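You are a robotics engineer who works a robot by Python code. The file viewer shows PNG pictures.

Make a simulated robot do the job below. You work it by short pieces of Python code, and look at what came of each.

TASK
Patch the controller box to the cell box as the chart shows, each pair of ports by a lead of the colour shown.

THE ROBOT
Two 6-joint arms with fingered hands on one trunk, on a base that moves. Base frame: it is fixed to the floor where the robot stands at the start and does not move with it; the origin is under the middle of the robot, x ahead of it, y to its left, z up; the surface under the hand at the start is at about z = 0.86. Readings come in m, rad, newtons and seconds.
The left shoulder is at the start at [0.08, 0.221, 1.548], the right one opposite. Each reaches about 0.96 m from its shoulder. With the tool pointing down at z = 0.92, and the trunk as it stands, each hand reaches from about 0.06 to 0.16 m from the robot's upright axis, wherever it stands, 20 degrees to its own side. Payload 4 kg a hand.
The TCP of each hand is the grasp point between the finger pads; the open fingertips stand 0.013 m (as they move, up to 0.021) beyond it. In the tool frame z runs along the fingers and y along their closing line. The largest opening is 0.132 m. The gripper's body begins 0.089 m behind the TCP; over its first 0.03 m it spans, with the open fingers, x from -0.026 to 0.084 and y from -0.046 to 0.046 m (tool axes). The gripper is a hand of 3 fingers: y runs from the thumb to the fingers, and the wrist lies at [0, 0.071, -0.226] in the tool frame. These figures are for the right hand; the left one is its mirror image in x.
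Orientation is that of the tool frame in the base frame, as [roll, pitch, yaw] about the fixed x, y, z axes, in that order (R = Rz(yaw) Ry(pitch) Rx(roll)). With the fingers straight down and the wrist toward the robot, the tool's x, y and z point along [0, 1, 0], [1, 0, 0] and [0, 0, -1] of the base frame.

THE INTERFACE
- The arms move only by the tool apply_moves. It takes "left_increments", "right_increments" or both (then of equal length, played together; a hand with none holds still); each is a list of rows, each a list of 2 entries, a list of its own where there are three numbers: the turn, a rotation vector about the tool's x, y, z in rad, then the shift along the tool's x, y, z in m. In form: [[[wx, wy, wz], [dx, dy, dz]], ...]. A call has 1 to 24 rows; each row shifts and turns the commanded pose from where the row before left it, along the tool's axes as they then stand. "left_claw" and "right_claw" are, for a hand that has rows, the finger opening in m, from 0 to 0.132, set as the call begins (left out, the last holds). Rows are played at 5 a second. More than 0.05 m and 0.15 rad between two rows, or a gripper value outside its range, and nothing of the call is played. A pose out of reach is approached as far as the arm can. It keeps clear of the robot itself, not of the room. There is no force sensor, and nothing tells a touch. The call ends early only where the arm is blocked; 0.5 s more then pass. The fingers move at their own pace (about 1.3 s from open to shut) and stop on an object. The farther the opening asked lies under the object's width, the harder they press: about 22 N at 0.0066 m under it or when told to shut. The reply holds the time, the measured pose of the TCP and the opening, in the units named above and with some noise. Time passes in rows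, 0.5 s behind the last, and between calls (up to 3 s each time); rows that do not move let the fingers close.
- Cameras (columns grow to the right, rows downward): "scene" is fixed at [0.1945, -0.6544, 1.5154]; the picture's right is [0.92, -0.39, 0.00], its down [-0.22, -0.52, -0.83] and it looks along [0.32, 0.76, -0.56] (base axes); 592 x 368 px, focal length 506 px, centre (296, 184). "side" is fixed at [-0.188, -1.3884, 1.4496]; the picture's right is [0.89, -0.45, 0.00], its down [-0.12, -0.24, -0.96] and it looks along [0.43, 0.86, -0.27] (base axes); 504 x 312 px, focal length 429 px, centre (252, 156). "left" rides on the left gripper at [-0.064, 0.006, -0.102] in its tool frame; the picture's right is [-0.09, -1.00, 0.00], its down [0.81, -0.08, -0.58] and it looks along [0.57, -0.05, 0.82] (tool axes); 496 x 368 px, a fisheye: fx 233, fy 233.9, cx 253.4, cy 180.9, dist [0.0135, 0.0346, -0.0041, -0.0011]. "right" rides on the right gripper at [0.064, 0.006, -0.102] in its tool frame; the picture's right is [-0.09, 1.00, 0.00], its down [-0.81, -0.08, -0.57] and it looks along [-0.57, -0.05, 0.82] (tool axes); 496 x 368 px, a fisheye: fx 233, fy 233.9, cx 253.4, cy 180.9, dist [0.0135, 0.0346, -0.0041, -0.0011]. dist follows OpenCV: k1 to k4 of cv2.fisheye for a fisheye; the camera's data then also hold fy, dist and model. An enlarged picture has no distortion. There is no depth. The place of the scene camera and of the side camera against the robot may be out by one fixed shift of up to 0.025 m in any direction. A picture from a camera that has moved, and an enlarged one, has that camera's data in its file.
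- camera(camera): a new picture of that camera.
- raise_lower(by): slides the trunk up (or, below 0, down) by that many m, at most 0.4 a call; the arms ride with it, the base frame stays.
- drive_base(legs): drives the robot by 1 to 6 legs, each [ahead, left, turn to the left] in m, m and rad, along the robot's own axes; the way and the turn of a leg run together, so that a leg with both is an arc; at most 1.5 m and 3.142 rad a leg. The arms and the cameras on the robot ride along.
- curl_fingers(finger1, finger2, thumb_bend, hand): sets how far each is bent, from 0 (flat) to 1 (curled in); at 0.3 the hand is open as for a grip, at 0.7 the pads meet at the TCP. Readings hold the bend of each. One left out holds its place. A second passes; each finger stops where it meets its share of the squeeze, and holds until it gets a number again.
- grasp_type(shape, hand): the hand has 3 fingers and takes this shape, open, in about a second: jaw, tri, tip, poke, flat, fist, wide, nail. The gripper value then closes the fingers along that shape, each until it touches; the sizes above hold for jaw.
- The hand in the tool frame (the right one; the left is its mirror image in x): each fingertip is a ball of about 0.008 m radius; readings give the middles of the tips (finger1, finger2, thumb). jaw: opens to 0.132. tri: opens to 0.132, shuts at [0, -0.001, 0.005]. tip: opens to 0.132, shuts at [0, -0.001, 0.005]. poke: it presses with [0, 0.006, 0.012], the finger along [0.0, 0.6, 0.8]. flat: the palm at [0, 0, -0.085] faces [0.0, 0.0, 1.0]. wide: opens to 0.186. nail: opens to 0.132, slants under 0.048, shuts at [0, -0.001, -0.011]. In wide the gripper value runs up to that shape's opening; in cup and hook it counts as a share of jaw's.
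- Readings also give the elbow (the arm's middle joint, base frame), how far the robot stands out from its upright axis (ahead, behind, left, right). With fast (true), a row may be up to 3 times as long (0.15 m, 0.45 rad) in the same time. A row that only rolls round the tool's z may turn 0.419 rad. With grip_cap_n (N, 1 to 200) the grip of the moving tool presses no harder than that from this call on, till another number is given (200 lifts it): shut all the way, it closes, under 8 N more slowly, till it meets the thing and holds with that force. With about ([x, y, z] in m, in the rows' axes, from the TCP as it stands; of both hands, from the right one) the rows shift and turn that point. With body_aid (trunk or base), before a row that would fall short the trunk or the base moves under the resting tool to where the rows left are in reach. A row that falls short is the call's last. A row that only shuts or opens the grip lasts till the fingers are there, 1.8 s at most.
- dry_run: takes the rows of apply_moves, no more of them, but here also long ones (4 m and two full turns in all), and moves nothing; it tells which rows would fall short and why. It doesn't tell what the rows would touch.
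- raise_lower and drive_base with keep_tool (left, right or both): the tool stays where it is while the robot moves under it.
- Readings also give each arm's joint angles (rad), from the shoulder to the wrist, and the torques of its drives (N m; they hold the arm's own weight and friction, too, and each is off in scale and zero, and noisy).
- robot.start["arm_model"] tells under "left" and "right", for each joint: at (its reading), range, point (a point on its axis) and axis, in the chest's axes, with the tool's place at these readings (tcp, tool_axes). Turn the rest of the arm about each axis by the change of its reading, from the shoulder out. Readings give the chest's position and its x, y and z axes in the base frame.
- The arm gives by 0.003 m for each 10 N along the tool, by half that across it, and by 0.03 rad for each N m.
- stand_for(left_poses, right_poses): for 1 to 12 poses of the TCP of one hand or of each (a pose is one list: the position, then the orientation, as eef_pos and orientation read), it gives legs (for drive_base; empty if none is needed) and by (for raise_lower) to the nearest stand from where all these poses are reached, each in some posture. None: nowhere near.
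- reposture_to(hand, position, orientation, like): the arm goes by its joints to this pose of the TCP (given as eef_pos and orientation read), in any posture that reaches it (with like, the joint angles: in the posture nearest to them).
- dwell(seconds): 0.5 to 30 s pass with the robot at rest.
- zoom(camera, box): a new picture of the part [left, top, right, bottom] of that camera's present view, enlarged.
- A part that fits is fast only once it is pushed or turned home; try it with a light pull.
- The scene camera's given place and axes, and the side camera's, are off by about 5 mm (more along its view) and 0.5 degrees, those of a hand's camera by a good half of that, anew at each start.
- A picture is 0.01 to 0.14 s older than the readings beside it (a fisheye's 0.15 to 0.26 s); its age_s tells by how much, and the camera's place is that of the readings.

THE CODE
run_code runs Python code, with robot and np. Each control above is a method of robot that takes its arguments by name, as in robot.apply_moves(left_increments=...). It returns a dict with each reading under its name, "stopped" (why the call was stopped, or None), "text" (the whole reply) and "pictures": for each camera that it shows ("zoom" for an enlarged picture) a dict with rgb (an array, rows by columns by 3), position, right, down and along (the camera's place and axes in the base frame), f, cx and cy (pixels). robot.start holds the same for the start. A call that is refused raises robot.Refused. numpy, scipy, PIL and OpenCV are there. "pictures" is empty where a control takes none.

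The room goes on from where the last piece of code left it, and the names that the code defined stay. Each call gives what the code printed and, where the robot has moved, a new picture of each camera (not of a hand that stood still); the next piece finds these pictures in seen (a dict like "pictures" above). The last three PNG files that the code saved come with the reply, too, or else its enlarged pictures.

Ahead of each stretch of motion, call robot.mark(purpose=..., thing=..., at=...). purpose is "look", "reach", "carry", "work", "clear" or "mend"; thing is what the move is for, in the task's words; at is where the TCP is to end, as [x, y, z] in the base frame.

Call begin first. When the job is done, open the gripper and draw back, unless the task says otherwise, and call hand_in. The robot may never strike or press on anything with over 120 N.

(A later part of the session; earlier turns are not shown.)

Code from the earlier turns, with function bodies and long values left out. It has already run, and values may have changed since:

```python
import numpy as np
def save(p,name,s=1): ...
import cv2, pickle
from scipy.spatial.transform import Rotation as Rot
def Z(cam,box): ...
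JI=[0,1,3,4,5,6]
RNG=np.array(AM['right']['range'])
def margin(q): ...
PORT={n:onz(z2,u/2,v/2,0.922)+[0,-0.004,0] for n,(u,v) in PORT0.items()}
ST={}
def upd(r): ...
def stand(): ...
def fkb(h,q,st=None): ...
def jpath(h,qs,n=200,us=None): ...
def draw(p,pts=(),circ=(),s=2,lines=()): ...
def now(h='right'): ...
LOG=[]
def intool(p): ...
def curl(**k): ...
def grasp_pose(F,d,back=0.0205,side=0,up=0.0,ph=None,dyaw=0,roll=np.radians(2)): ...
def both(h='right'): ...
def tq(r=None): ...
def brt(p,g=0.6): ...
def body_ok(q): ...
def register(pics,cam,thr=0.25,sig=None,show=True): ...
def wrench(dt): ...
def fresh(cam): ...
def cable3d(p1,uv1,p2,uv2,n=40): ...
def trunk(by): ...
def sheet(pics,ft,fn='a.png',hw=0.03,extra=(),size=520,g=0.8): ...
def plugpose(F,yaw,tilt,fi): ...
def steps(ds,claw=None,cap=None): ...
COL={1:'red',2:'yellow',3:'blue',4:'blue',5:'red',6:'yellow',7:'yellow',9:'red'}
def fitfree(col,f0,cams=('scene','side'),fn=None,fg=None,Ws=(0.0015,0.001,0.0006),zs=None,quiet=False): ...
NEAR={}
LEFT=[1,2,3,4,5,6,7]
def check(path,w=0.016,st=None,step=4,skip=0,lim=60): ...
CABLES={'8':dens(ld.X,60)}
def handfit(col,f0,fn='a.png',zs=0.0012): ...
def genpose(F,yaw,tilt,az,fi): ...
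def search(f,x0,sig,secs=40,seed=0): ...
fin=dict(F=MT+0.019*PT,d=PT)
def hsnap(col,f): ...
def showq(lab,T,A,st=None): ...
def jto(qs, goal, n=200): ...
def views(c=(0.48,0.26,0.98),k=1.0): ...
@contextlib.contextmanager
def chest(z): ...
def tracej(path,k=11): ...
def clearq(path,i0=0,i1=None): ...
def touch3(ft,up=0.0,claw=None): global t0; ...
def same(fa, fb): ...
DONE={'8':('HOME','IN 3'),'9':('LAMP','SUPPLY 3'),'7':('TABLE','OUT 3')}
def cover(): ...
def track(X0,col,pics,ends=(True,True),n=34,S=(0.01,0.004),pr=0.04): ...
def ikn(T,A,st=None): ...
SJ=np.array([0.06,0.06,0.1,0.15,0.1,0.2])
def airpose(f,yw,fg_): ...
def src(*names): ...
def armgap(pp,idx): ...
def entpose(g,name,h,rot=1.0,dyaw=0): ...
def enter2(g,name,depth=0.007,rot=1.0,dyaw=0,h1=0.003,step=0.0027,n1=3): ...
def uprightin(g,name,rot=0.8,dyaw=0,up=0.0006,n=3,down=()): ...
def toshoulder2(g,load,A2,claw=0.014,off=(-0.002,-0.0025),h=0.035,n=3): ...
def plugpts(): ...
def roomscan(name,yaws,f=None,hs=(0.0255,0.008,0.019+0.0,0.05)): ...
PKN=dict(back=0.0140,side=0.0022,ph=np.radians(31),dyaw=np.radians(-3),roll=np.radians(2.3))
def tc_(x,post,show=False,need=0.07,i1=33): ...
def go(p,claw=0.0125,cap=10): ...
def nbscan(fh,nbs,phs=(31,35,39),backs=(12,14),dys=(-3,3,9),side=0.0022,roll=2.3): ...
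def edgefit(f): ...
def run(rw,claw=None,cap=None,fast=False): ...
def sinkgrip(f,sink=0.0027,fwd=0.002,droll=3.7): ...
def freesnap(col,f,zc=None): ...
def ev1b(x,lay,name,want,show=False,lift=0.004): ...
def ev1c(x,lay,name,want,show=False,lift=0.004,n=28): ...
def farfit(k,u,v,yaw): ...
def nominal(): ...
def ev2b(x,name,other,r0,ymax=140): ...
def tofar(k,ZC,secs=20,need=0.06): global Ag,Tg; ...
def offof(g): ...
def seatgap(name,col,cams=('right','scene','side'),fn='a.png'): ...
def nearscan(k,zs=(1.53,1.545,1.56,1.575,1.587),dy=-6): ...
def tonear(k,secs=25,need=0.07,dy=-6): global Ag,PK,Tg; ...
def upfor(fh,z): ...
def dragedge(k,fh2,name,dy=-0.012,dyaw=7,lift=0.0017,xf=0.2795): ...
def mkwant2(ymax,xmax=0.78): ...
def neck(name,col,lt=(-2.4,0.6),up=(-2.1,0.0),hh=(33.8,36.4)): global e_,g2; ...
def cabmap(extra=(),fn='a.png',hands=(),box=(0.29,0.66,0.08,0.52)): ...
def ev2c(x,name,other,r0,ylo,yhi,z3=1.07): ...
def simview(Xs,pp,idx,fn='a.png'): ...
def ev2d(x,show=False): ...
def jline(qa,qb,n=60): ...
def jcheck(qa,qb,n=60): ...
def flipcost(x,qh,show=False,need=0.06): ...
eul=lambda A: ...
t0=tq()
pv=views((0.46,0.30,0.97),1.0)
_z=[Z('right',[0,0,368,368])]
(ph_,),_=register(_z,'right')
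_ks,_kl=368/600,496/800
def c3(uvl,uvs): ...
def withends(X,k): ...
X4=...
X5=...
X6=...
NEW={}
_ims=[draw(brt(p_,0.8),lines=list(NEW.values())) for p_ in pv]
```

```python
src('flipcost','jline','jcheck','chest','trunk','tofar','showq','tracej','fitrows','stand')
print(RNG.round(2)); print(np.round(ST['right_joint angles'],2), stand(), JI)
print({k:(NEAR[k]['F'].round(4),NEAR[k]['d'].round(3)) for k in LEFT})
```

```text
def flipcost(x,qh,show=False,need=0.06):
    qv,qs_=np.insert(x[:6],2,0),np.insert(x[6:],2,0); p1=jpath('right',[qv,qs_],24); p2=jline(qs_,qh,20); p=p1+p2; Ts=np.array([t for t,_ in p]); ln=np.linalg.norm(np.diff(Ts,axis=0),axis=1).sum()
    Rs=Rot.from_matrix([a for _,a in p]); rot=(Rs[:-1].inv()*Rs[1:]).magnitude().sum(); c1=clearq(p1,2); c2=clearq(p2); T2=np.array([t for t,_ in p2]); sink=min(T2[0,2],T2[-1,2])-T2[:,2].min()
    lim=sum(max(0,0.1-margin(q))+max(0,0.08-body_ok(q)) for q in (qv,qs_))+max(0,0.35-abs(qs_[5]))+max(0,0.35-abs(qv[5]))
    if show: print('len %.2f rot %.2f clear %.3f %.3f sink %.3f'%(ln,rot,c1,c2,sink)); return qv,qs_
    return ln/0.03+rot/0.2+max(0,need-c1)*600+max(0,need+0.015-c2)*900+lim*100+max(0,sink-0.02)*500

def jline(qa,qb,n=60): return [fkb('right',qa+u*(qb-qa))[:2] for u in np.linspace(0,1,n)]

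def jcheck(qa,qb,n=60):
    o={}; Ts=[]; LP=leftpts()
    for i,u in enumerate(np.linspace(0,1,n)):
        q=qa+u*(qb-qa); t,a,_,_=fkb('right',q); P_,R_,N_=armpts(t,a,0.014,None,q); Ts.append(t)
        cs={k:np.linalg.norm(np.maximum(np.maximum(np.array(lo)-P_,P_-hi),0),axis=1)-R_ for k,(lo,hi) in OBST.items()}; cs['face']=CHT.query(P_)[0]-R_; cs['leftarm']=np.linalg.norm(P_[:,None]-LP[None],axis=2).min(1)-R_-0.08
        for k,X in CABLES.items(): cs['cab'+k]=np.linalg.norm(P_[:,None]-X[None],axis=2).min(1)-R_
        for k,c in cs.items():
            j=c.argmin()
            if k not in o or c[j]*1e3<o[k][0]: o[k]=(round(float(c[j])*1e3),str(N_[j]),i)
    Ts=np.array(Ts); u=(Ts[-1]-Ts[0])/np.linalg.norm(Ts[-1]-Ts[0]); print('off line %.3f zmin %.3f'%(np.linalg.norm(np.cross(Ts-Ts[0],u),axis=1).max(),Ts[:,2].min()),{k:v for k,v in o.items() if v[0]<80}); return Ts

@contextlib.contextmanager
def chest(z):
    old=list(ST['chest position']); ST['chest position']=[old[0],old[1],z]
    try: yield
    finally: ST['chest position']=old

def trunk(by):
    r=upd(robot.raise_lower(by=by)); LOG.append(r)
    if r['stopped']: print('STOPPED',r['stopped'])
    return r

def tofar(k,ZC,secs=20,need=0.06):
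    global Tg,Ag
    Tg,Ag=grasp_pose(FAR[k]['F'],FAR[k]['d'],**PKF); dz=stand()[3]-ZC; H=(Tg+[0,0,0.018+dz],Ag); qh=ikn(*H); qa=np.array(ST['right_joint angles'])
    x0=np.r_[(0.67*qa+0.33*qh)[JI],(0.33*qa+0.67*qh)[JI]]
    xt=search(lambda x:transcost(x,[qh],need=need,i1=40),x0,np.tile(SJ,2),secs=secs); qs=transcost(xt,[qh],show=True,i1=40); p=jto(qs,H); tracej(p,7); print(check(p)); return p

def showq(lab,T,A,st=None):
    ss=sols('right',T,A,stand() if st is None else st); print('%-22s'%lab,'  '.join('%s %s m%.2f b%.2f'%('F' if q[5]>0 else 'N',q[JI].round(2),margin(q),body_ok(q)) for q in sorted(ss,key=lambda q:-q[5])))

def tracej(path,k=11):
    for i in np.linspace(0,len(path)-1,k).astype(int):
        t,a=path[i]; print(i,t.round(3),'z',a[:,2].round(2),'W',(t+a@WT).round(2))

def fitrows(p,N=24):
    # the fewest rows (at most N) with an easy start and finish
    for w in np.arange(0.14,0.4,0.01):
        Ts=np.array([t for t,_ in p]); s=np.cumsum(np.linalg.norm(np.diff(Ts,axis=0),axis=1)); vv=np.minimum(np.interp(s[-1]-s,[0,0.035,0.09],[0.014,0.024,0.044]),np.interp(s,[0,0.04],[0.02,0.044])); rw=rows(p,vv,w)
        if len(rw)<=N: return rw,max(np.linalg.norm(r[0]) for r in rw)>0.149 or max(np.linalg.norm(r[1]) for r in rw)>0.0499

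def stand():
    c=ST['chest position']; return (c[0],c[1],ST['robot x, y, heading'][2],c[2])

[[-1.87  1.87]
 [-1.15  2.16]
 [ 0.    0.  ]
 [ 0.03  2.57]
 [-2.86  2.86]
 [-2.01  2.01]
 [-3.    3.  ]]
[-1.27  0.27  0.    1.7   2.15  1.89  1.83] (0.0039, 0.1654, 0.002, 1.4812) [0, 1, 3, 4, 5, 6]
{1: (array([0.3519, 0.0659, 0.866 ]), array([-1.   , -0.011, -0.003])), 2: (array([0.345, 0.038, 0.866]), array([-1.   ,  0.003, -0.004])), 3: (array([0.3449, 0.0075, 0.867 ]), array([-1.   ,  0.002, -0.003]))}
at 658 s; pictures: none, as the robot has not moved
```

```python
n_=NEAR[3]; _Tg,_Ag=grasp_pose(n_['F'],n_['d'],**dict(PKN,dyaw=np.radians(-6),side=0.0025))
de=np.array([np.cos(np.radians(187)),np.sin(np.radians(187)),0]); _Te,_Ae=grasp_pose([0.2765,n_['F'][1]-0.012,0.8664],de,back=0.0135,up=-0.003,ph=np.radians(31),roll=np.radians(8))
for z in (1.48,1.51,1.546,1.58):
    with chest(z):
        print('trunk',z); showq('pick',_Tg,_Ag); showq('edge',_Te,_Ae)
        for v in ((0.255,-0.305,0.89,0,80,3),(0.34,-0.14,0.895,-1,56,-39),(0.40,0.1,1.005,8,45,-27)): showq('via',*genpose(v[:3],*v[3:],fin))
        for yw in (-10,10,30): showq('END %d'%yw,*plugpose(PORT['END']+[0,0,0.02],yw,0,fin))
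print(ST['robot x, y, heading'])
```

```text
trunk 1.48
pick                   F [-0.21  0.32  1.01  2.68  2.12  1.08] m-0.11 b0.25  N [-0.21  0.32  1.01 -0.47 -2.12 -2.06] m-0.11 b0.25
edge                   F [-0.36  0.12  1.25  2.52  2.15  0.98] m-0.15 b0.18  N [-0.36  0.12  1.25 -0.62 -2.15 -2.16] m-0.15 b0.18
via                    F [0.46 0.08 1.44 2.28 1.68 0.33] m0.33 b0.16  N [ 0.46  0.08  1.44 -0.86 -1.68 -2.81] m0.19 b0.16
via                    F [ 0.52 -0.04  1.79  3.07  1.81  0.73] m-0.21 b0.12  N [ 0.52 -0.04  1.79 -0.07 -1.81 -2.41] m0.19 b0.12
via                    F [-0.28  0.06  2.06  2.93  2.09  1.26] m-0.09 b0.16  N [-0.28  0.06  2.06 -0.21 -2.09 -1.88] m-0.09 b0.16
END -10                F [-1.02 -0.    1.83  2.17  2.03  2.11] m-0.03 b0.12  N [-1.02 -0.    1.83 -0.97 -2.03 -1.03] m-0.03 b0.12
END 10                 F [-0.99 -0.13  1.96  2.19  1.74  1.89] m0.27 b0.09  N [-0.99 -0.13  1.96 -0.95 -1.74 -1.25] m0.27 b0.09
END 30                 F [-0.91 -0.24  2.06  2.31  1.4   1.63] m0.50 b0.07  N [-0.91 -0.24  2.06 -0.83 -1.4  -1.51] m0.50 b0.07
trunk 1.51
pick                   F [-0.21  0.37  0.84  2.7   2.01  1.14] m0.00 b0.27  N [-0.21  0.37  0.84 -0.44 -2.01 -2.  ] m0.00 b0.27
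edge                   F [-0.36  0.15  1.11  2.55  2.07  1.05] m-0.06 b0.19  N [-0.36  0.15  1.11 -0.59 -2.07 -2.09] m-0.06 b0.19
via                    F [0.46 0.09 1.33 2.29 1.62 0.4 ] m0.39 b0.16  N [ 0.46  0.09  1.33 -0.85 -1.62 -2.74] m0.26 b0.16
via                    F [ 0.52 -0.05  1.71  3.07  1.73  0.74] m-0.21 b0.12  N [ 0.52 -0.05  1.71 -0.07 -1.73 -2.4 ] m0.28 b0.12
via                    F [-0.28  0.03  2.    2.94  2.01  1.29] m-0.08 b0.14  N [-0.28  0.03  2.   -0.2  -2.01 -1.86] m0.00 b0.14
END -10                F [-1.02 -0.01  1.75  2.2   1.98  2.19] m0.02 b0.12  N [-1.02 -0.01  1.75 -0.94 -1.98 -0.95] m0.02 b0.12
END 10                 F [-0.99 -0.14  1.88  2.2   1.69  1.96] m0.32 b0.09  N [-0.99 -0.14  1.88 -0.94 -1.69 -1.18] m0.32 b0.09
END 30                 F [-0.91 -0.25  1.98  2.29  1.34  1.7 ] m0.57 b0.07  N [-0.91 -0.25  1.98 -0.85 -1.34 -1.44] m0.58 b0.07
trunk 1.546
pick                   F [-0.21  0.48  0.52  2.73  1.82  1.23] m0.13 b0.30  N [-0.21  0.48  0.52 -0.41 -1.82 -1.92] m0.17 b0.30
edge                   F [-0.36  0.22  0.91  2.59  1.95  1.14] m0.06 b0.21  N [-0.36  0.22  0.91 -0.55 -1.95 -2.01] m0.06 b0.21
via                    F [0.46 0.13 1.18 2.29 1.54 0.49] m0.47 b0.18  N [ 0.46  0.13  1.18 -0.85 -1.54 -2.65] m0.35 b0.18
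via                    F [ 0.52 -0.04  1.6   3.07  1.62  0.74] m-0.21 b0.12  N [ 0.52 -0.04  1.6  -0.07 -1.62 -2.4 ] m0.39 b0.12
via                    F [-0.28 -0.    1.93  2.95  1.9   1.31] m-0.09 b0.13  N [-0.28 -0.    1.93 -0.19 -1.9  -1.83] m0.11 b0.13
END -10                F [-1.02 -0.01  1.65  2.23  1.92  2.28] m0.09 b0.12  N [-1.02 -0.01  1.65 -0.91 -1.92 -0.86] m0.09 b0.12
END 10                 F [-0.99 -0.14  1.78  2.21  1.62  2.05] m0.38 b0.09  N [-0.99 -0.14  1.78 -0.93 -1.62 -1.09] m0.38 b0.09
END 30                 F [-0.91 -0.25  1.88  2.27  1.27  1.78] m0.59 b0.07  N [-0.91 -0.25  1.88 -0.87 -1.27 -1.36] m0.69 b0.07
trunk 1.58
pick                   
edge                   F [-0.36  0.32  0.64  2.62  1.8   1.23] m0.21 b0.24  N [-0.36  0.32  0.64 -0.53 -1.8  -1.91] m0.21 b0.24
via                    F [0.46 0.18 1.   2.28 1.46 0.59] m0.55 b0.19  N [ 0.46  0.18  1.   -0.86 -1.46 -2.56] m0.45 b0.19
via                    F [ 0.52 -0.02  1.48  3.07  1.52  0.75] m-0.21 b0.12  N [ 0.52 -0.02  1.48 -0.07 -1.52 -2.39] m0.49 b0.12
via                    F [-0.28 -0.02  1.85  2.95  1.8   1.33] m-0.09 b0.13  N [-0.28 -0.02  1.85 -0.19 -1.8  -1.81] m0.20 b0.13
END -10                F [-1.02 -0.    1.54  2.26  1.86  2.36] m0.15 b0.12  N [-1.02 -0.    1.54 -0.88 -1.86 -0.78] m0.15 b0.12
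END 10                 F [-0.99 -0.13  1.67  2.21  1.56  2.13] m0.44 b0.09  N [-0.99 -0.13  1.67 -0.93 -1.56 -1.02] m0.44 b0.09
END 30                 F [-0.91 -0.24  1.77  2.25  1.21  1.86] m0.62 b0.07  N [-0.91 -0.24  1.77 -0.89 -1.21 -1.28] m0.80 b0.07
[-0.0011, 0.1626, 0.002]
at 658 s; pictures: none, as the robot has not moved
```

```python
T,A=both(); robot.mark(purpose='clear',thing='blue lead plug in IN 2',at=(T+[0,0,1.546-stand()[3]]).tolist())
trunk(1.546-stand()[3]); print(stand(),ST['right_eef_pos'])
PK=dict(PKN,dyaw=np.radians(-6),side=0.0025); Tg,Ag=grasp_pose(NEAR[3]['F'],NEAR[3]['d'],**PK); H=(Tg+[0,0,0.018],Ag); qh=ikn(*H); qa=np.array(ST['right_joint angles'])
qp=qh+np.array([0.0,-0.05,0,0.30,0,0.0,0]); print(qh[JI].round(2),fkb('right',qp)[0],H[0]); print(SJ)
_=jcheck(qa,qp)
```

```text
(0.0042, 0.1652, 0.002, 1.543) [0.3565, 0.3826, 1.099]
[-0.21  0.4   0.73 -0.43 -1.94 -1.97] [0.4174 0.0152 0.9209] [0.3596 0.0029 0.8938]
[0.06 0.06 0.1  0.15 0.1  0.2 ]
off line 0.348 zmin 0.893 {'cell': (-12, 'T2', 51), 'ctrl': (15, 'T0', 47), 'table': (14, 'T0', 54), 'left': (66, 'wrist', 0), 'leftarm': (72, 'cam', 22), 'cab8': (8, 'B2', 55), 'cab9': (-2, 'A1', 52), 'cab7': (-2, 'A2', 51), 'cab6': (42, 'cam', 45), 'cab5': (-34, 'ball', 45), 'cab4': (-5, 'B1', 49)}
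at 659 s; pictures: scene, right, left, side
```

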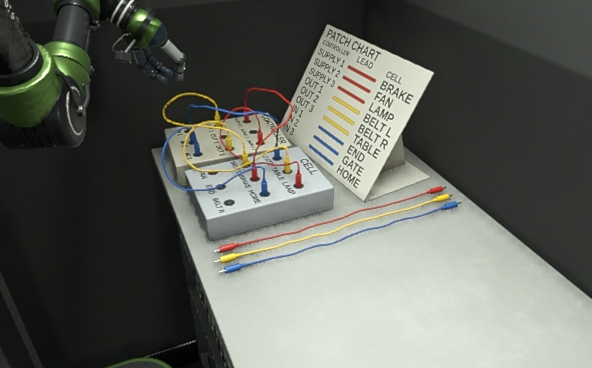

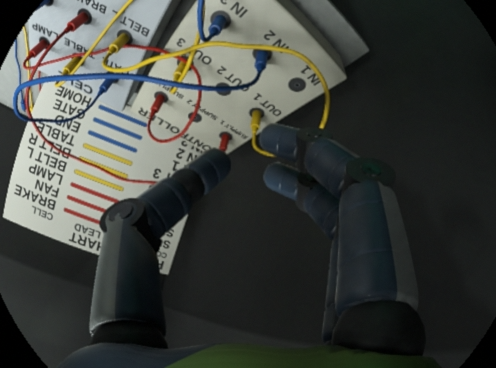

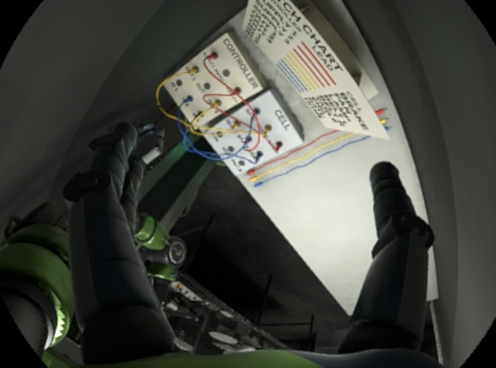

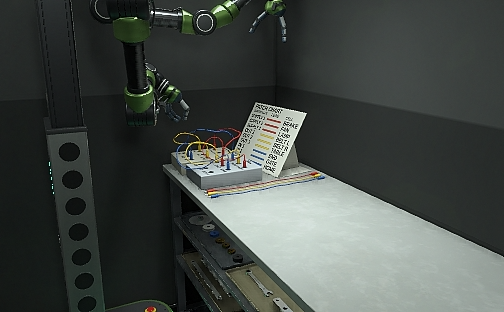

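```python
def flip2(x,post,show=False,need=0.06):
    qv,qs_,qe=[np.insert(v,2,0) for v in x.reshape(3,6)]; p1=jpath('right',[qv,qs_],18); p2=jline(qs_,qe,14); p3=jline(qe,post[0],10); p=p1+p2+p3; Ts=np.array([t for t,_ in p]); ln=np.linalg.norm(np.diff(Ts,axis=0),axis=1).sum()
    Rs=Rot.from_matrix([a for _,a in p]); rot=(Rs[:-1].inv()*Rs[1:]).magnitude().sum(); c1=clearq(p1,2); c2=clearq(p2); c3=clearq(p3,0,8); T2=np.array([t for t,_ in p2]); sink=min(T2[0,2],T2[-1,2])-T2[:,2].min()
    lim=sum(max(0,0.1-margin(q))+max(0,0.08-body_ok(q)) for q in (qv,qs_,qe))+max(0,0.4-qs_[5])+max(0,0.4-qv[5])+max(0,0.4+qe[5])
    if show: print('len %.2f rot %.2f clear %.3f %.3f %.3f sink %.3f'%(ln,rot,c1,c2,c3,sink)); return qv,qs_,qe
    return ln/0.03+rot/0.2+max(0,need-c1)*600+max(0,need+0.03-c2)*900+max(0,need-c3)*600+lim*100+max(0,sink-0.02)*500
best=[]
for sd,x0 in enumerate([np.r_[-0.7,0.1,1.9,1.6,1.3,1.0, 0.0,0.0,1.6,0.8,0.6,0.0, 0.0,0.1,1.3,0.0,-0.8,-1.2],
           np.r_[-0.6,0.1,1.7,1.5,1.4,0.8, 0.3,0.0,1.3,0.9,0.6,-1.0, 0.2,0.2,1.0,0.0,-0.9,-1.6],
           np.r_[-0.9,0.3,1.9,1.2,1.3,1.0, -0.3,0.3,1.7,0.2,0.5,0.0, -0.2,0.3,1.4,-0.3,-0.8,-1.2]]):
    xt=search(lambda x:flip2(x,[qp]),x0,np.tile(SJ,3),secs=25,seed=sd); qs=flip2(xt,[qp],show=True); print(np.round(qs,2)[:,JI]); best.append((flip2(xt,[qp]),xt))
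```

```text
evals 1415 cost 65.4
len 0.96 rot 6.68 clear 0.065 0.092 0.060 sink 0.001
[[-0.93 -0.06  1.77  1.39  0.9   0.84]
 [-0.54 -0.16  1.65  0.92  0.4  -0.21]
 [ 0.18  0.21  1.75  0.66 -1.9  -1.38]]
evals 1550 cost 74.1
len 1.17 rot 7.00 clear 0.060 0.090 0.060 sink 0.015
[[-1.01 -0.12  1.49  1.8   1.52 -0.76]
 [-0.11  0.01  1.2   0.73  0.4  -0.93]
 [ 0.32  0.32  1.59  0.37 -1.84 -1.64]]
evals 1506 cost 68.7
len 0.93 rot 7.57 clear 0.060 0.090 0.060 sink 0.014
[[-0.96  0.04  1.58  1.27  0.87  0.69]
 [-0.2  -0.11  1.45 -0.07  0.4  -0.59]
 [-0.11  0.14  2.   -0.05 -1.6  -1.85]]
at 659 s; pictures: none, as the robot has not moved
```

```python
xt=min(best,key=lambda b:b[0])[1]
xt=search(lambda x:flip2(x,[qp]),xt,np.tile(SJ,3),secs=60,seed=5); qv,qs_,qe=flip2(xt,[qp],show=True); print(np.round([qv,qs_,qe],2)[:,JI])
p1=jto([qv,qs_],fkb('right',qs_)[:2]); tracej(p1,6); print(check(p1)); _T=jcheck(qs_,qe); print(_T[::10].round(3))
tracej(jline(qe,qp),5); _=jcheck(qe,qp)
```

```text
evals 3458 cost 63.8
len 0.94 rot 6.50 clear 0.067 0.090 0.061 sink 0.000
[[-0.95 -0.05  1.81  1.39  0.91  0.94]
 [-0.64 -0.13  1.68  0.82  0.41  0.26]
 [ 0.15  0.18  1.84  0.71 -1.9  -1.23]]
0 [0.357 0.382 1.098] z [ 0.38  0.19 -0.9 ] W [0.22 0.39 1.29]
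39 [0.428 0.321 1.106] z [ 0.58  0.07 -0.81] W [0.24 0.34 1.25]
79 [0.484 0.25  1.132] z [ 0.77 -0.14 -0.63] W [0.27 0.28 1.22]
119 [0.522 0.189 1.177] z [ 0.88 -0.35 -0.31] W [0.29 0.24 1.19]
159 [0.544 0.148 1.215] z [ 0.89 -0.46  0.1 ] W [0.32 0.19 1.16]
199 [0.56  0.131 1.218] z [ 0.82 -0.33  0.47] W [0.34 0.14 1.12]
margin (0.13, 0, 5) body 0.09 dq 0.04 rows 23 qend [-0.64 -0.13  1.68  0.82  0.41  0.26] {'cab4': (40, 'B0', 28)}
off line 0.077 zmin 1.180 {'cab4': (65, 'ball', 0)}
[[0.56  0.131 1.218]
 [0.606 0.159 1.23 ]
 [0.635 0.178 1.229]
 [0.644 0.182 1.218]
 [0.63  0.168 1.2  ]
 [0.593 0.133 1.185]]
0 [0.541 0.085 1.18 ] z [ 0.19  0.96 -0.2 ] W [ 0.5  -0.12  1.29]
14 [0.534 0.089 1.088] z [ 0.03  0.9  -0.44] W [ 0.53 -0.08  1.25]
29 [0.503 0.079 1.004] z [-0.21  0.74 -0.64] W [ 0.56 -0.04  1.2 ]
44 [0.46  0.053 0.947] z [-0.47  0.48 -0.74] W [0.57 0.   1.15]
59 [0.417 0.015 0.921] z [-0.7   0.14 -0.7 ] W [0.56 0.05 1.1 ]
off line 0.054 zmin 0.921 {'cell': (26, 'A0', 46), 'table': (44, 'T0', 59), 'cab8': (46, 'A0', 39), 'cab9': (58, 'A0', 33)}
at 659 s; pictures: none, as the robot has not moved
```

```python
robot.mark(purpose='reach',thing='blue lead: near plug',at=Tg.tolist())
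go(p1,claw=0.0125)
print(np.round(ST['right_joint angles'],2))
_t,_a=fkb('right',qe)[:2]; _=jcheck(np.array(ST['right_joint angles']),qe)
r_=upd(robot.reposture_to(hand='right',position=_t.tolist(),orientation=list(eul(_a)),like=qe.tolist())); LOG.append(r_); BR=-1
print(r_['stopped'],np.round(ST['right_joint angles'],2),ST['right_eef_pos'],stand())
```

```text
23 rows fast False [0.5606, 0.13, 1.2184] [0.5602 0.1313 1.2183] (0.004, 0.1651, 0.002, 1.5429)
[-0.65 -0.14  0.    1.7   0.85  0.42  0.23]
off line 0.083 zmin 1.180 {'cab4': (68, 'ball', 0)}
None [ 0.15  0.17  0.    1.87  0.72 -1.91 -1.22] [0.5409, 0.0841, 1.1795] (0.0061, 0.1642, 0.002, 1.5419)
at 668 s; pictures: scene, right, side
```

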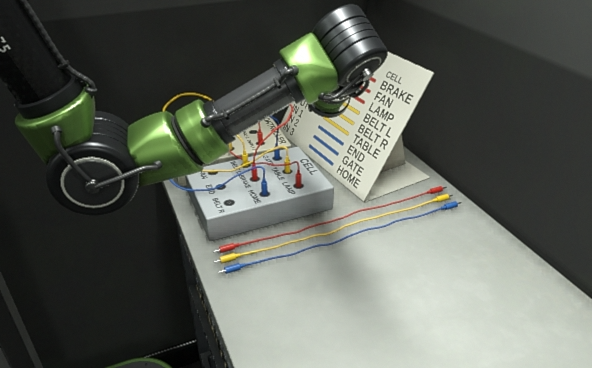

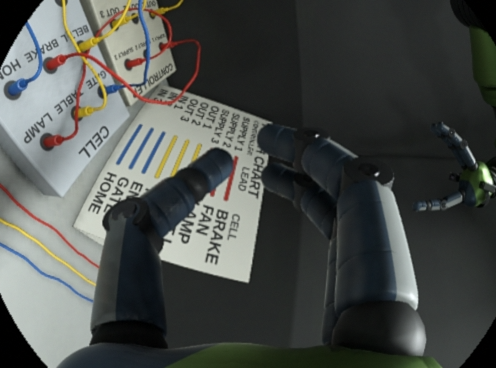

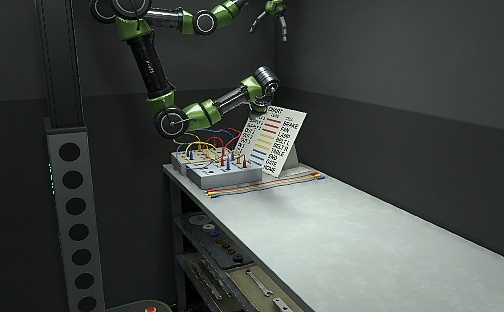

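```python
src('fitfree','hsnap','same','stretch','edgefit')
for k in (1,2,3):
    o=NEAR[k]; n=fitfree(COL[k],o,fn=None); print(k,((n['F']-o['F'])*1e3).round(1)); NEAR[k]=n
p=tonear(3,secs=15,need=0.06)
```

```text
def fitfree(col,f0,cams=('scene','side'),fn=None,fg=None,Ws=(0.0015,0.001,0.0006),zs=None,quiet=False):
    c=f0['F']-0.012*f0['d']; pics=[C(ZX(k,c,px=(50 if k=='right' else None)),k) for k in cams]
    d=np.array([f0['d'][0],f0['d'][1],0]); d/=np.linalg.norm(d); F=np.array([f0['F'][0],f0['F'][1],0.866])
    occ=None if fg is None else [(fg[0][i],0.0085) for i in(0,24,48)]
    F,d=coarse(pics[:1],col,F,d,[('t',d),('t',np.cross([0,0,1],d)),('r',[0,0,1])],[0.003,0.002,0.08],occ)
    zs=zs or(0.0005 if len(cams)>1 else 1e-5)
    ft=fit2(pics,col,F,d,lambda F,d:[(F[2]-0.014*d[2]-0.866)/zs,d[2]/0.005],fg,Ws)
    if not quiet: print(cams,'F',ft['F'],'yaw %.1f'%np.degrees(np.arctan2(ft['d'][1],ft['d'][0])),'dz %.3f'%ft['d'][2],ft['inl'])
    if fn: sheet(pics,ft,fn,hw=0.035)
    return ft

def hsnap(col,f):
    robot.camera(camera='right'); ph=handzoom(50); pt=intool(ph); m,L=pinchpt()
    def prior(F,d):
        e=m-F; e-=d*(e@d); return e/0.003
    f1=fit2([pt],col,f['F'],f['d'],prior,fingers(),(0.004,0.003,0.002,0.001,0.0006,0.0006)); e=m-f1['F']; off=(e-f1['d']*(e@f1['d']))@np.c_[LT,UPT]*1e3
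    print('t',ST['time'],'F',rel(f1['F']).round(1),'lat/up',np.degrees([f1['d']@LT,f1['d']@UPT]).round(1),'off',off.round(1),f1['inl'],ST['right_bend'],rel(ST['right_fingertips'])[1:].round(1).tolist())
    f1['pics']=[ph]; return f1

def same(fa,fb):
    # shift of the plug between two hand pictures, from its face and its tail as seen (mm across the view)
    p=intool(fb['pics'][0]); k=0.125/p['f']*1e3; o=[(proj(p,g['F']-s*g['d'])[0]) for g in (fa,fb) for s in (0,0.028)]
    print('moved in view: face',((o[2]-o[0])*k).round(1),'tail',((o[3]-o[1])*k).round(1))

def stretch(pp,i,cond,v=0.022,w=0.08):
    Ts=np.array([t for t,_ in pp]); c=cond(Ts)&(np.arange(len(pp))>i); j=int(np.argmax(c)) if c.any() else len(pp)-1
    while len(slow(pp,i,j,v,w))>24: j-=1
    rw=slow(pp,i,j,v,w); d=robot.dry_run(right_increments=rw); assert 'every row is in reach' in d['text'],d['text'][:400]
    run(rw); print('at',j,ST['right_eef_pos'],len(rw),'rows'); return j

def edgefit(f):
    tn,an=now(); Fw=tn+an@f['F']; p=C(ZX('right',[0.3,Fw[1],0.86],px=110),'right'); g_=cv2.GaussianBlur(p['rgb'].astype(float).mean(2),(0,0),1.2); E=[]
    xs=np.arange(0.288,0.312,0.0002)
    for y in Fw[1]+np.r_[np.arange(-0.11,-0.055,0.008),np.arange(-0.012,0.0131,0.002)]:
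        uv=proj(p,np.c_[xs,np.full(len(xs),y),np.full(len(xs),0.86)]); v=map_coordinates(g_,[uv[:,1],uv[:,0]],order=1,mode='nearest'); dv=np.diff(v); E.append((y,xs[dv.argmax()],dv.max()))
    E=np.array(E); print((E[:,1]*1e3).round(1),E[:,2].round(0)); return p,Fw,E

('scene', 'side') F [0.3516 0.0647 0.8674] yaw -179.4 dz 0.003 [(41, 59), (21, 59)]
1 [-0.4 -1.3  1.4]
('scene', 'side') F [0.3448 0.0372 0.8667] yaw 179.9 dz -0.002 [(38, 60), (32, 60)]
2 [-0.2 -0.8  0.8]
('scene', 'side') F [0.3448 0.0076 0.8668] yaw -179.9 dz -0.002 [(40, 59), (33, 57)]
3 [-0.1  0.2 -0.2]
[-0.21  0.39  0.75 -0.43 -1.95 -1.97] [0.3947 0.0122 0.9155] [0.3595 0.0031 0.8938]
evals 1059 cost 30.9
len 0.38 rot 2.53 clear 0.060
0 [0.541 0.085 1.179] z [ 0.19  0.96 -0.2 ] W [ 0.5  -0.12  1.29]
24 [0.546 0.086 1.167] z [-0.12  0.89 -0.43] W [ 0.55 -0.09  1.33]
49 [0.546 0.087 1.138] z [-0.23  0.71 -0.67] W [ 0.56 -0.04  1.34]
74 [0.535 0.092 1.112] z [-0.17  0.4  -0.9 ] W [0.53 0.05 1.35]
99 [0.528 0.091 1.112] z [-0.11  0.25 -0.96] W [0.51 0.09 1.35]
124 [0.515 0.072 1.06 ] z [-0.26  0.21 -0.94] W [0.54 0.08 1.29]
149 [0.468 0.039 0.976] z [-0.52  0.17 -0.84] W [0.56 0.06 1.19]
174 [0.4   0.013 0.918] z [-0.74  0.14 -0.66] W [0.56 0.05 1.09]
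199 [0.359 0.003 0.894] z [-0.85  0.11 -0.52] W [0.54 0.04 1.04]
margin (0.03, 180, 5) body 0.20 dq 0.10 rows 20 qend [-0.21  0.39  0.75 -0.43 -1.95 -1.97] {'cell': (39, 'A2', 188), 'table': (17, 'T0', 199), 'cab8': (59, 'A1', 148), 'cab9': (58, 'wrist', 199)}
at 668 s; pictures: 2912_zoom.png, 2913_zoom.png, 2914_zoom.png
```

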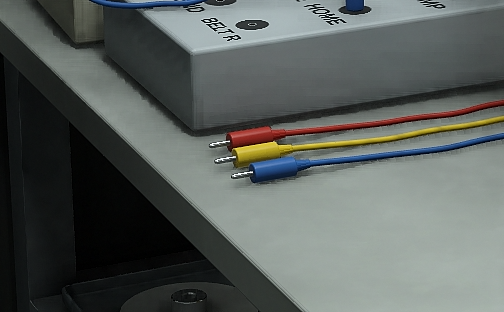

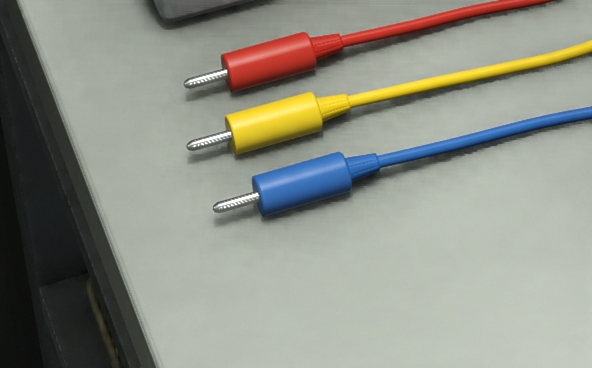

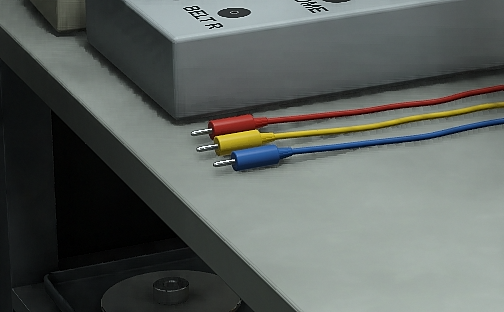

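```python
trunk(0.012)
p=tonear(3,secs=15,need=0.06)
go(p)
fh=handfit(COL[3],NEAR[3]); nbscan(fh,[NEAR[2]],phs=(31,),backs=(14,),dys=(-6,-3,0,3))
```

```text
[-0.21  0.45  0.6  -0.41 -1.87 -1.94] [0.4004 0.0132 0.9118] [0.3595 0.0031 0.8938]
evals 1098 cost 23.7
len 0.40 rot 2.08 clear 0.061
0 [0.541 0.086 1.192] z [ 0.19  0.96 -0.2 ] W [ 0.5  -0.12  1.31]
24 [0.551 0.075 1.137] z [ 0.01  0.98 -0.21] W [ 0.55 -0.13  1.25]
49 [0.547 0.061 1.097] z [-0.15  0.96 -0.24] W [ 0.58 -0.14  1.22]
74 [0.537 0.054 1.072] z [-0.27  0.89 -0.38] W [ 0.6  -0.12  1.22]
99 [0.515 0.06  1.023] z [-0.45  0.55 -0.7 ] W [ 0.6  -0.01  1.23]
124 [0.506 0.057 1.013] z [-0.49  0.18 -0.86] W [0.59 0.08 1.23]
149 [0.483 0.044 0.982] z [-0.56  0.15 -0.82] W [0.59 0.07 1.19]
174 [0.405 0.014 0.914] z [-0.74  0.14 -0.65] W [0.56 0.05 1.09]
199 [0.359 0.003 0.894] z [-0.85  0.11 -0.52] W [0.54 0.04 1.04]
margin (0.09, 144, 5) body 0.20 dq 0.08 rows 17 qend [-0.21  0.45  0.6  -0.41 -1.87 -1.94] {'cell': (38, 'A2', 184), 'table': (17, 'T0', 199), 'cab8': (58, 'A1', 152), 'cab9': (58, 'wrist', 199)}
19 rows fast False [0.3597, 0.0031, 0.8934] [0.3595 0.0031 0.8938] (0.0064, 0.1641, 0.002, 1.5568)
plug [0.3442 0.0087 0.8645] yaw 179.9 [(45, 55)] rel [ 16.14   1.21 -18.63]
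31 14 dy -6 nb -2.0 (A6) own 1.1 | dy -3 nb -2.3 (A6) own 1.2 | dy 0 nb -2.5 (A6) own 1.2 | dy 3 nb -2.7 (A6) own 1.2
at 673 s; pictures: scene, right, left, side, a.png
```

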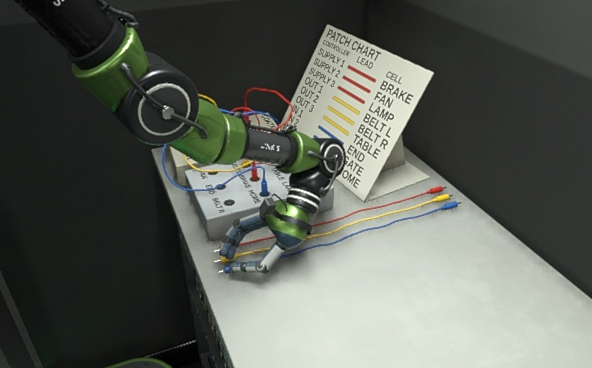

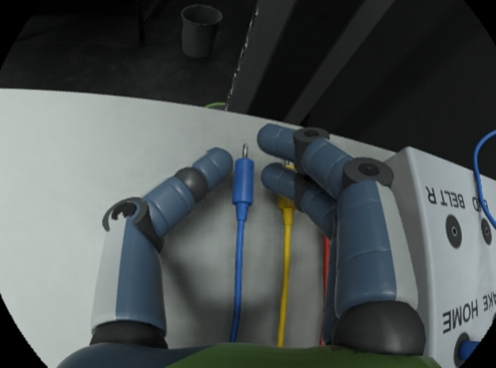

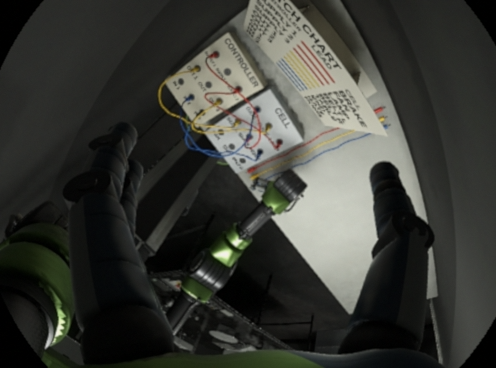

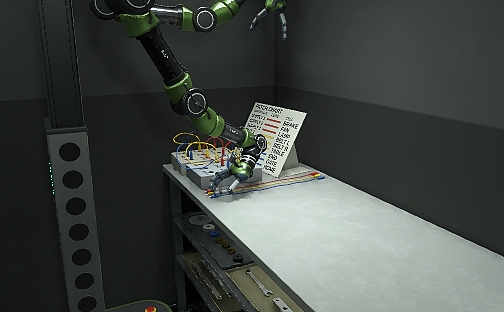

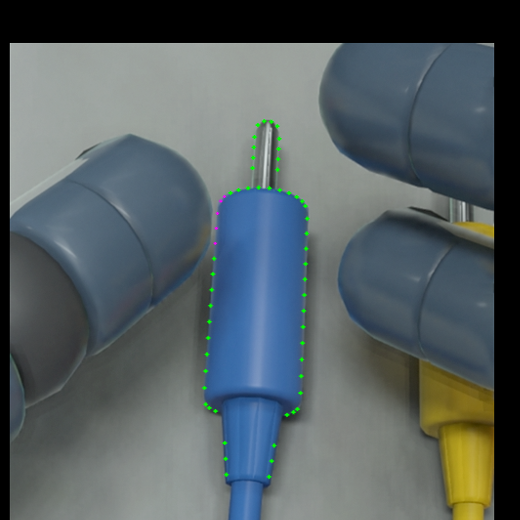

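```python
touch3(fh,up=upfor(fh,0.8757))
fh2=handfit(COL[3],fh)
```

```text
force [-1.  -1.1  4.8] z 0.8775 cmd 0.8757 tips [[-0.1, 16.7, 1.0], [0.2, -15.9, -0.8]]
plug [0.3466 0.0086 0.8654] yaw -179.6 [(47, 58)] rel [13.2   0.66 -2.98]
at 675 s; pictures: scene, right, side, a.png
```

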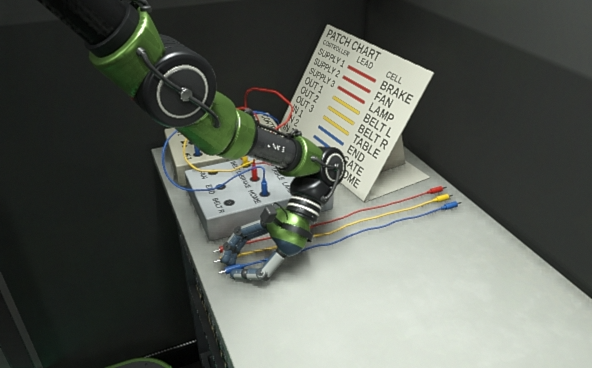

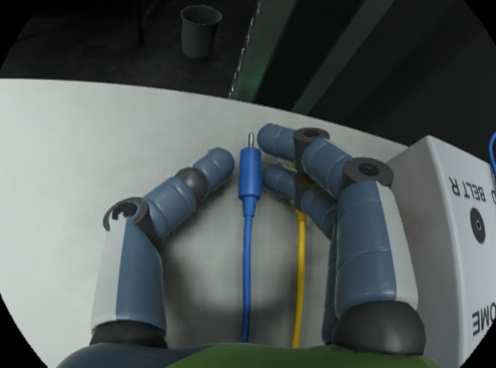

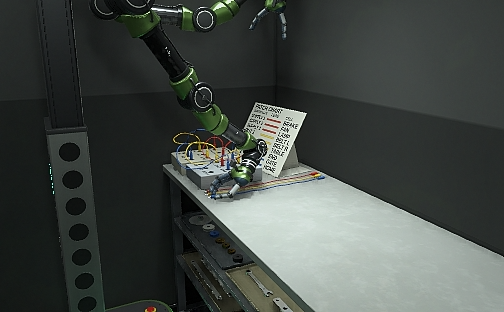

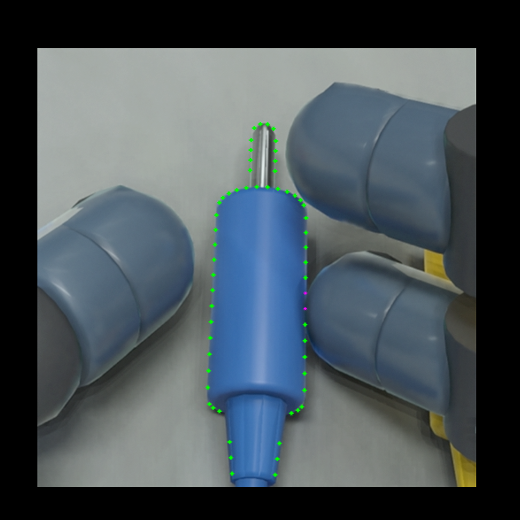

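```python
curl(finger2=0.705,thumb_bend=0.695)
tn,an=now(); f1=hsnap(COL[3],dict(F=an.T@(fh2['F']-tn),d=an.T@fh2['d'])); print(wrench(tq()-t0).round(1),ST['right_eef_pos']); sheet([intool(f1['pics'][0])],f1,'a.png')
```

```text
bend [0.66, 0.68, 0.67] tips rel [[9.45, 5.94, 20.37], [1.1, 13.61, -1.27], [0.36, -13.77, 0.36]] w 0.0146
t 676.1 F [15.  -0.6 -2.7] lat/up [-4.4  5.2] off [-0.5  3.5] [(36, 42)] [0.66, 0.68, 0.67] [[1.1, 13.6, -1.3], [0.4, -13.8, 0.4]]
[0.2 2.  5.6] [0.3602, 0.0031, 0.8765]
at 677 s; pictures: scene, side, a.png
```

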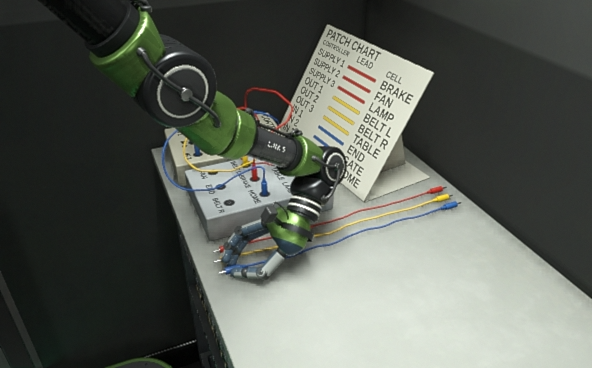

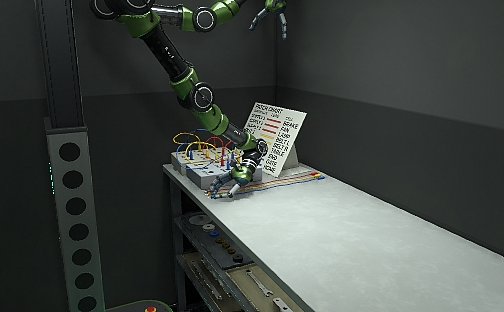

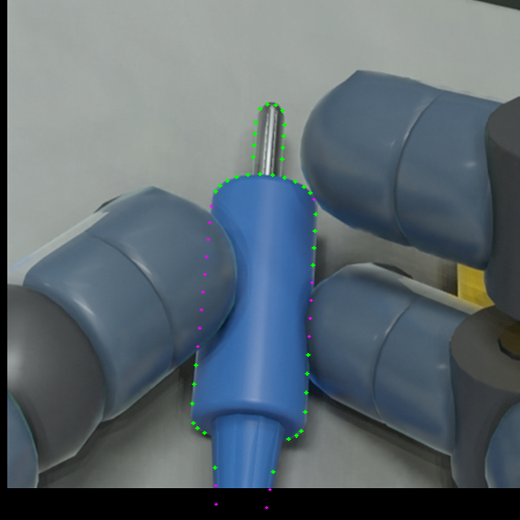

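```python
robot.mark(purpose='carry',thing='blue lead: near plug to END',at=(PORT['END']+[0,0,0.04]).tolist())
steps([(0,0,1.1),(0,0,0)]); print(wrench(tq()-t0).round(1),ST['right_eef_pos'])
f1b=hsnap(COL[3],f1); same(f1,f1b); sheet([intool(f1b['pics'][0])],f1b,'a.png')
```

```text
[0.8 0.5 2.8] [0.3617, 0.0027, 0.8771]
t 678.1 F [15.8  0.8 -2.6] lat/up [0.5 5.3] off [0.6 3.8] [(28, 36)] [0.66, 0.67, 0.7] [[0.7, 13.8, -0.6], [1.6, -11.3, 0.3]]
moved in view: face [ 1.4 -0.2] tail [-0.8 -0.8]
at 678 s; pictures: scene, side, a.png
```

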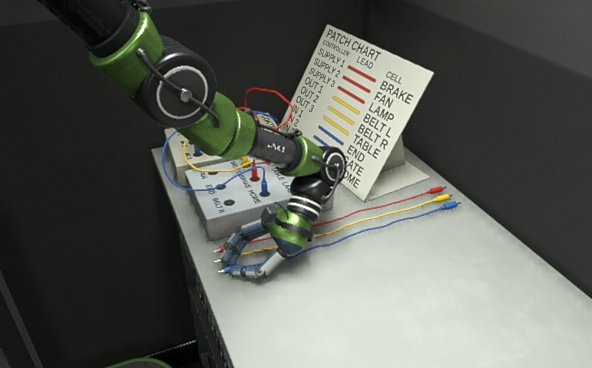

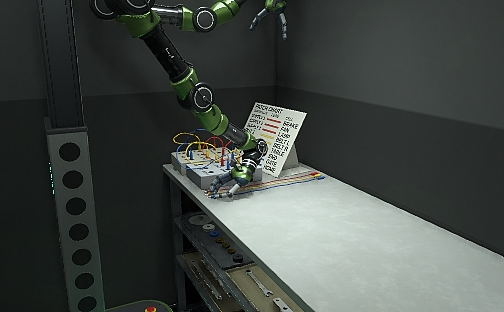

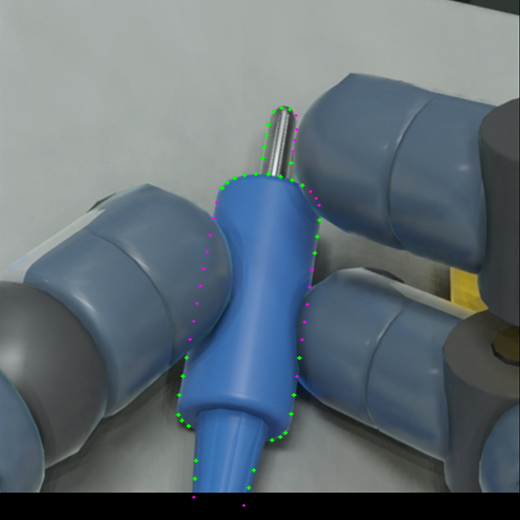

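```python
f1=f1b; tn,an=now(); fh2=dict(F=tn+an@f1['F'],d=an@f1['d'])
f2=dragedge(3,fh2,'END',lift=0.0007)
```

```text
end                    F [-0.27  0.21  0.92  2.68  1.92  1.12] m0.09 b0.21  N [-0.27  0.21  0.92 -0.46 -1.92 -2.02] m0.09 b0.21
7
t 680.2 F [13.8 -0.5 -2.6] lat/up [1.5 3.3] off [0.7 3.1] [(33, 42)] [0.66, 0.69, 0.69] [[0.4, 12.1, -1.3], [0.2, -12.3, 0.9]]
moved in view: face [-1.3  1.1] tail [-1.7  1. ]
[3.1 1.8 2.6] [0.2945, -0.0071, 0.8796]
[305.  302.2 310.8 308.4 306.  304.  304.  288.  311.  307.8 307.4 308.  304.6 304.  304.2 304.4 308.  307.6 305.4 304. ] [ 0.  0. 23. 23. 22. 24. 25.  3.  3.  3.  3.  7.  4.  6.  8.  5.  5.  5.  4.  6.]
[ 0.2804 -0.0073  0.8681]
at 680 s; pictures: scene, right, side, a.png
```

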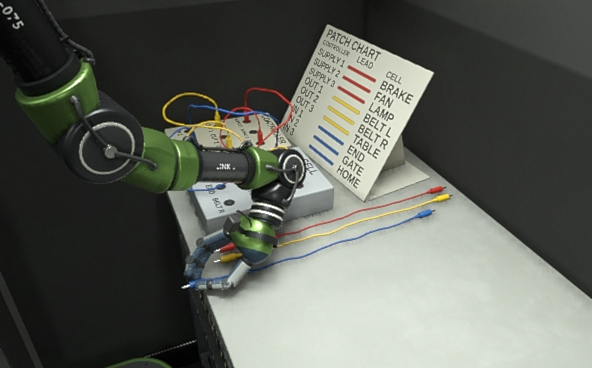

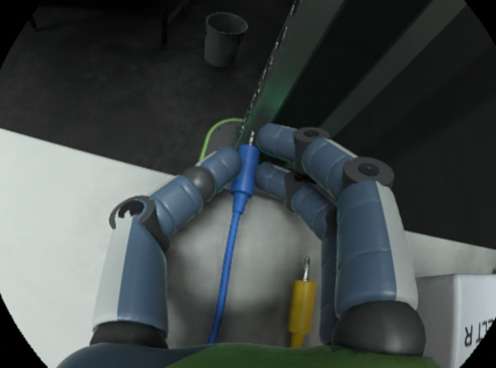

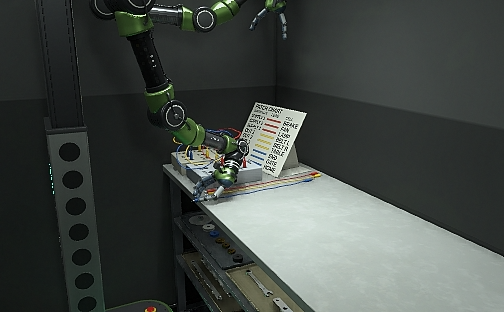

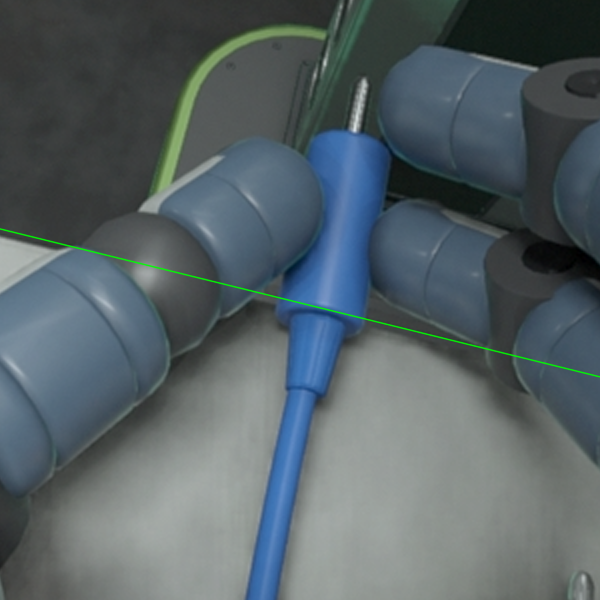

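```python
run([[[0,0,0],[0,0,0]]]+sinkgrip(f2,sink=0.0068,fwd=0.002,droll=6),claw=0.0125,cap=10)
print(wrench(tq()-t0).round(1)); f3=freesnap(COL[3],f2)
```

```text
sunk                   F [-0.31  0.24  0.84  2.63  1.93  1.21] m0.08 b0.22  N [-0.31  0.24  0.84 -0.51 -1.93 -1.93] m0.08 b0.22
lat -0.8
[2.6 1.4 1.9]
F [ 0.2779 -0.0058  0.8631] dz -0.115 [(47, 56)] back 12.8 off [-0.1  0.4] [[1.4, 15.3, 0.0], [-0.3, -16.5, -0.1]]
at 681 s; pictures: scene, right, side, a.png
```

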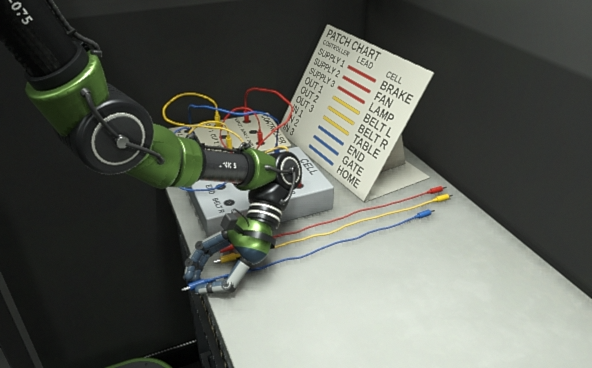

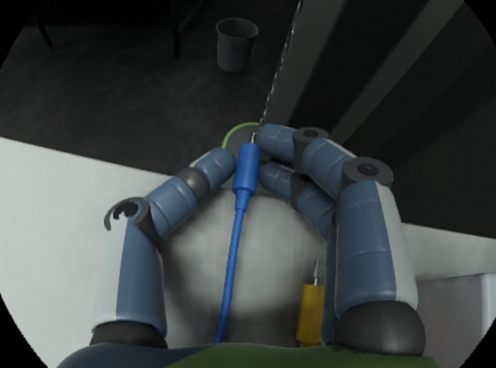

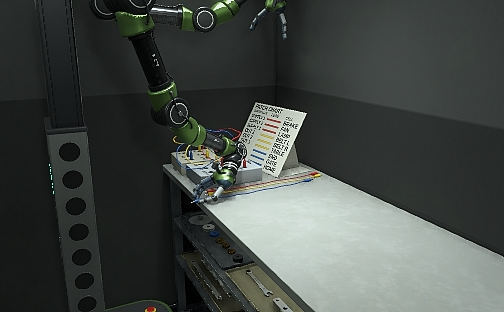

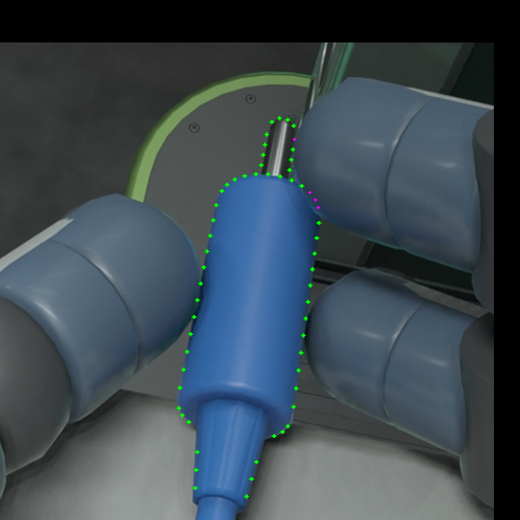

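```python
curl(finger2=0.705,thumb_bend=0.695)
f4=hsnap(COL[3],f3); print(wrench(tq()-t0).round(1))
farfit(3,431,212,5)
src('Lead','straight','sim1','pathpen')
```

```text
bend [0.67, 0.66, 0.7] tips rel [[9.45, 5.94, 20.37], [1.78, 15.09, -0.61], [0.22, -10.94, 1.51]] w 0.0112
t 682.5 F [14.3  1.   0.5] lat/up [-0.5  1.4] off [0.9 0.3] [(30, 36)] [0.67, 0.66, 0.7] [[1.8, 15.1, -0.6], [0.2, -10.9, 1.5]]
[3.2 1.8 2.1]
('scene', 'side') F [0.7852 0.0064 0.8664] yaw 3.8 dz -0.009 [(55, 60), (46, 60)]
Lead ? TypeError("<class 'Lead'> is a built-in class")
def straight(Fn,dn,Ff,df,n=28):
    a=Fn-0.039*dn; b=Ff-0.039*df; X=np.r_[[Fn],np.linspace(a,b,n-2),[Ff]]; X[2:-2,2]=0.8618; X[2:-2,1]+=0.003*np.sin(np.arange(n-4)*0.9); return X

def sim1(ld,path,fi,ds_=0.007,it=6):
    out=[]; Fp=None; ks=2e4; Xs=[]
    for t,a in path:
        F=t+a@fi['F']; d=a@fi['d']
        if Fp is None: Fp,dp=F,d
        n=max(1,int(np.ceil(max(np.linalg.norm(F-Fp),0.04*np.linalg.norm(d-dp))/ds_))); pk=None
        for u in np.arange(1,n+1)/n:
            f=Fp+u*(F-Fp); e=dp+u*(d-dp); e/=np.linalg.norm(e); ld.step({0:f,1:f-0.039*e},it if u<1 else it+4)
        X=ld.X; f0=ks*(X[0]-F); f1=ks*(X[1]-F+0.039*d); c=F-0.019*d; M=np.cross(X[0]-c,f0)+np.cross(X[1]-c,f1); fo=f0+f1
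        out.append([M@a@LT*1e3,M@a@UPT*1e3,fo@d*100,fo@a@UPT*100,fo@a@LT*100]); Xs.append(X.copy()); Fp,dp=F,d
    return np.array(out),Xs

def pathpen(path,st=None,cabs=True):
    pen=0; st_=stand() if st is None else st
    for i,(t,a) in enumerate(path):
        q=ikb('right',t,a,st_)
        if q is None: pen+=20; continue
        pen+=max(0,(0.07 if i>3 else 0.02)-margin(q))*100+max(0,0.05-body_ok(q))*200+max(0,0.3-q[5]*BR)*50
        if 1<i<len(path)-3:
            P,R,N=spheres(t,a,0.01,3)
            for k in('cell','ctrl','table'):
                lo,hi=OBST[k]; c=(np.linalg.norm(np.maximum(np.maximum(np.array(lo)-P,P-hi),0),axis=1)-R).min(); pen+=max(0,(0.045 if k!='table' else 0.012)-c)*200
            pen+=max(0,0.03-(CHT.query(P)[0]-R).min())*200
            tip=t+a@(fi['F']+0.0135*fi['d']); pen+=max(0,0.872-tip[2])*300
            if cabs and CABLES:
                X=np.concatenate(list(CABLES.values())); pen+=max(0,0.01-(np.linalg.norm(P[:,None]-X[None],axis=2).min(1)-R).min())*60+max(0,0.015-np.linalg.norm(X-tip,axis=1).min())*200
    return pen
at 683 s; pictures: scene, side, a.png
```

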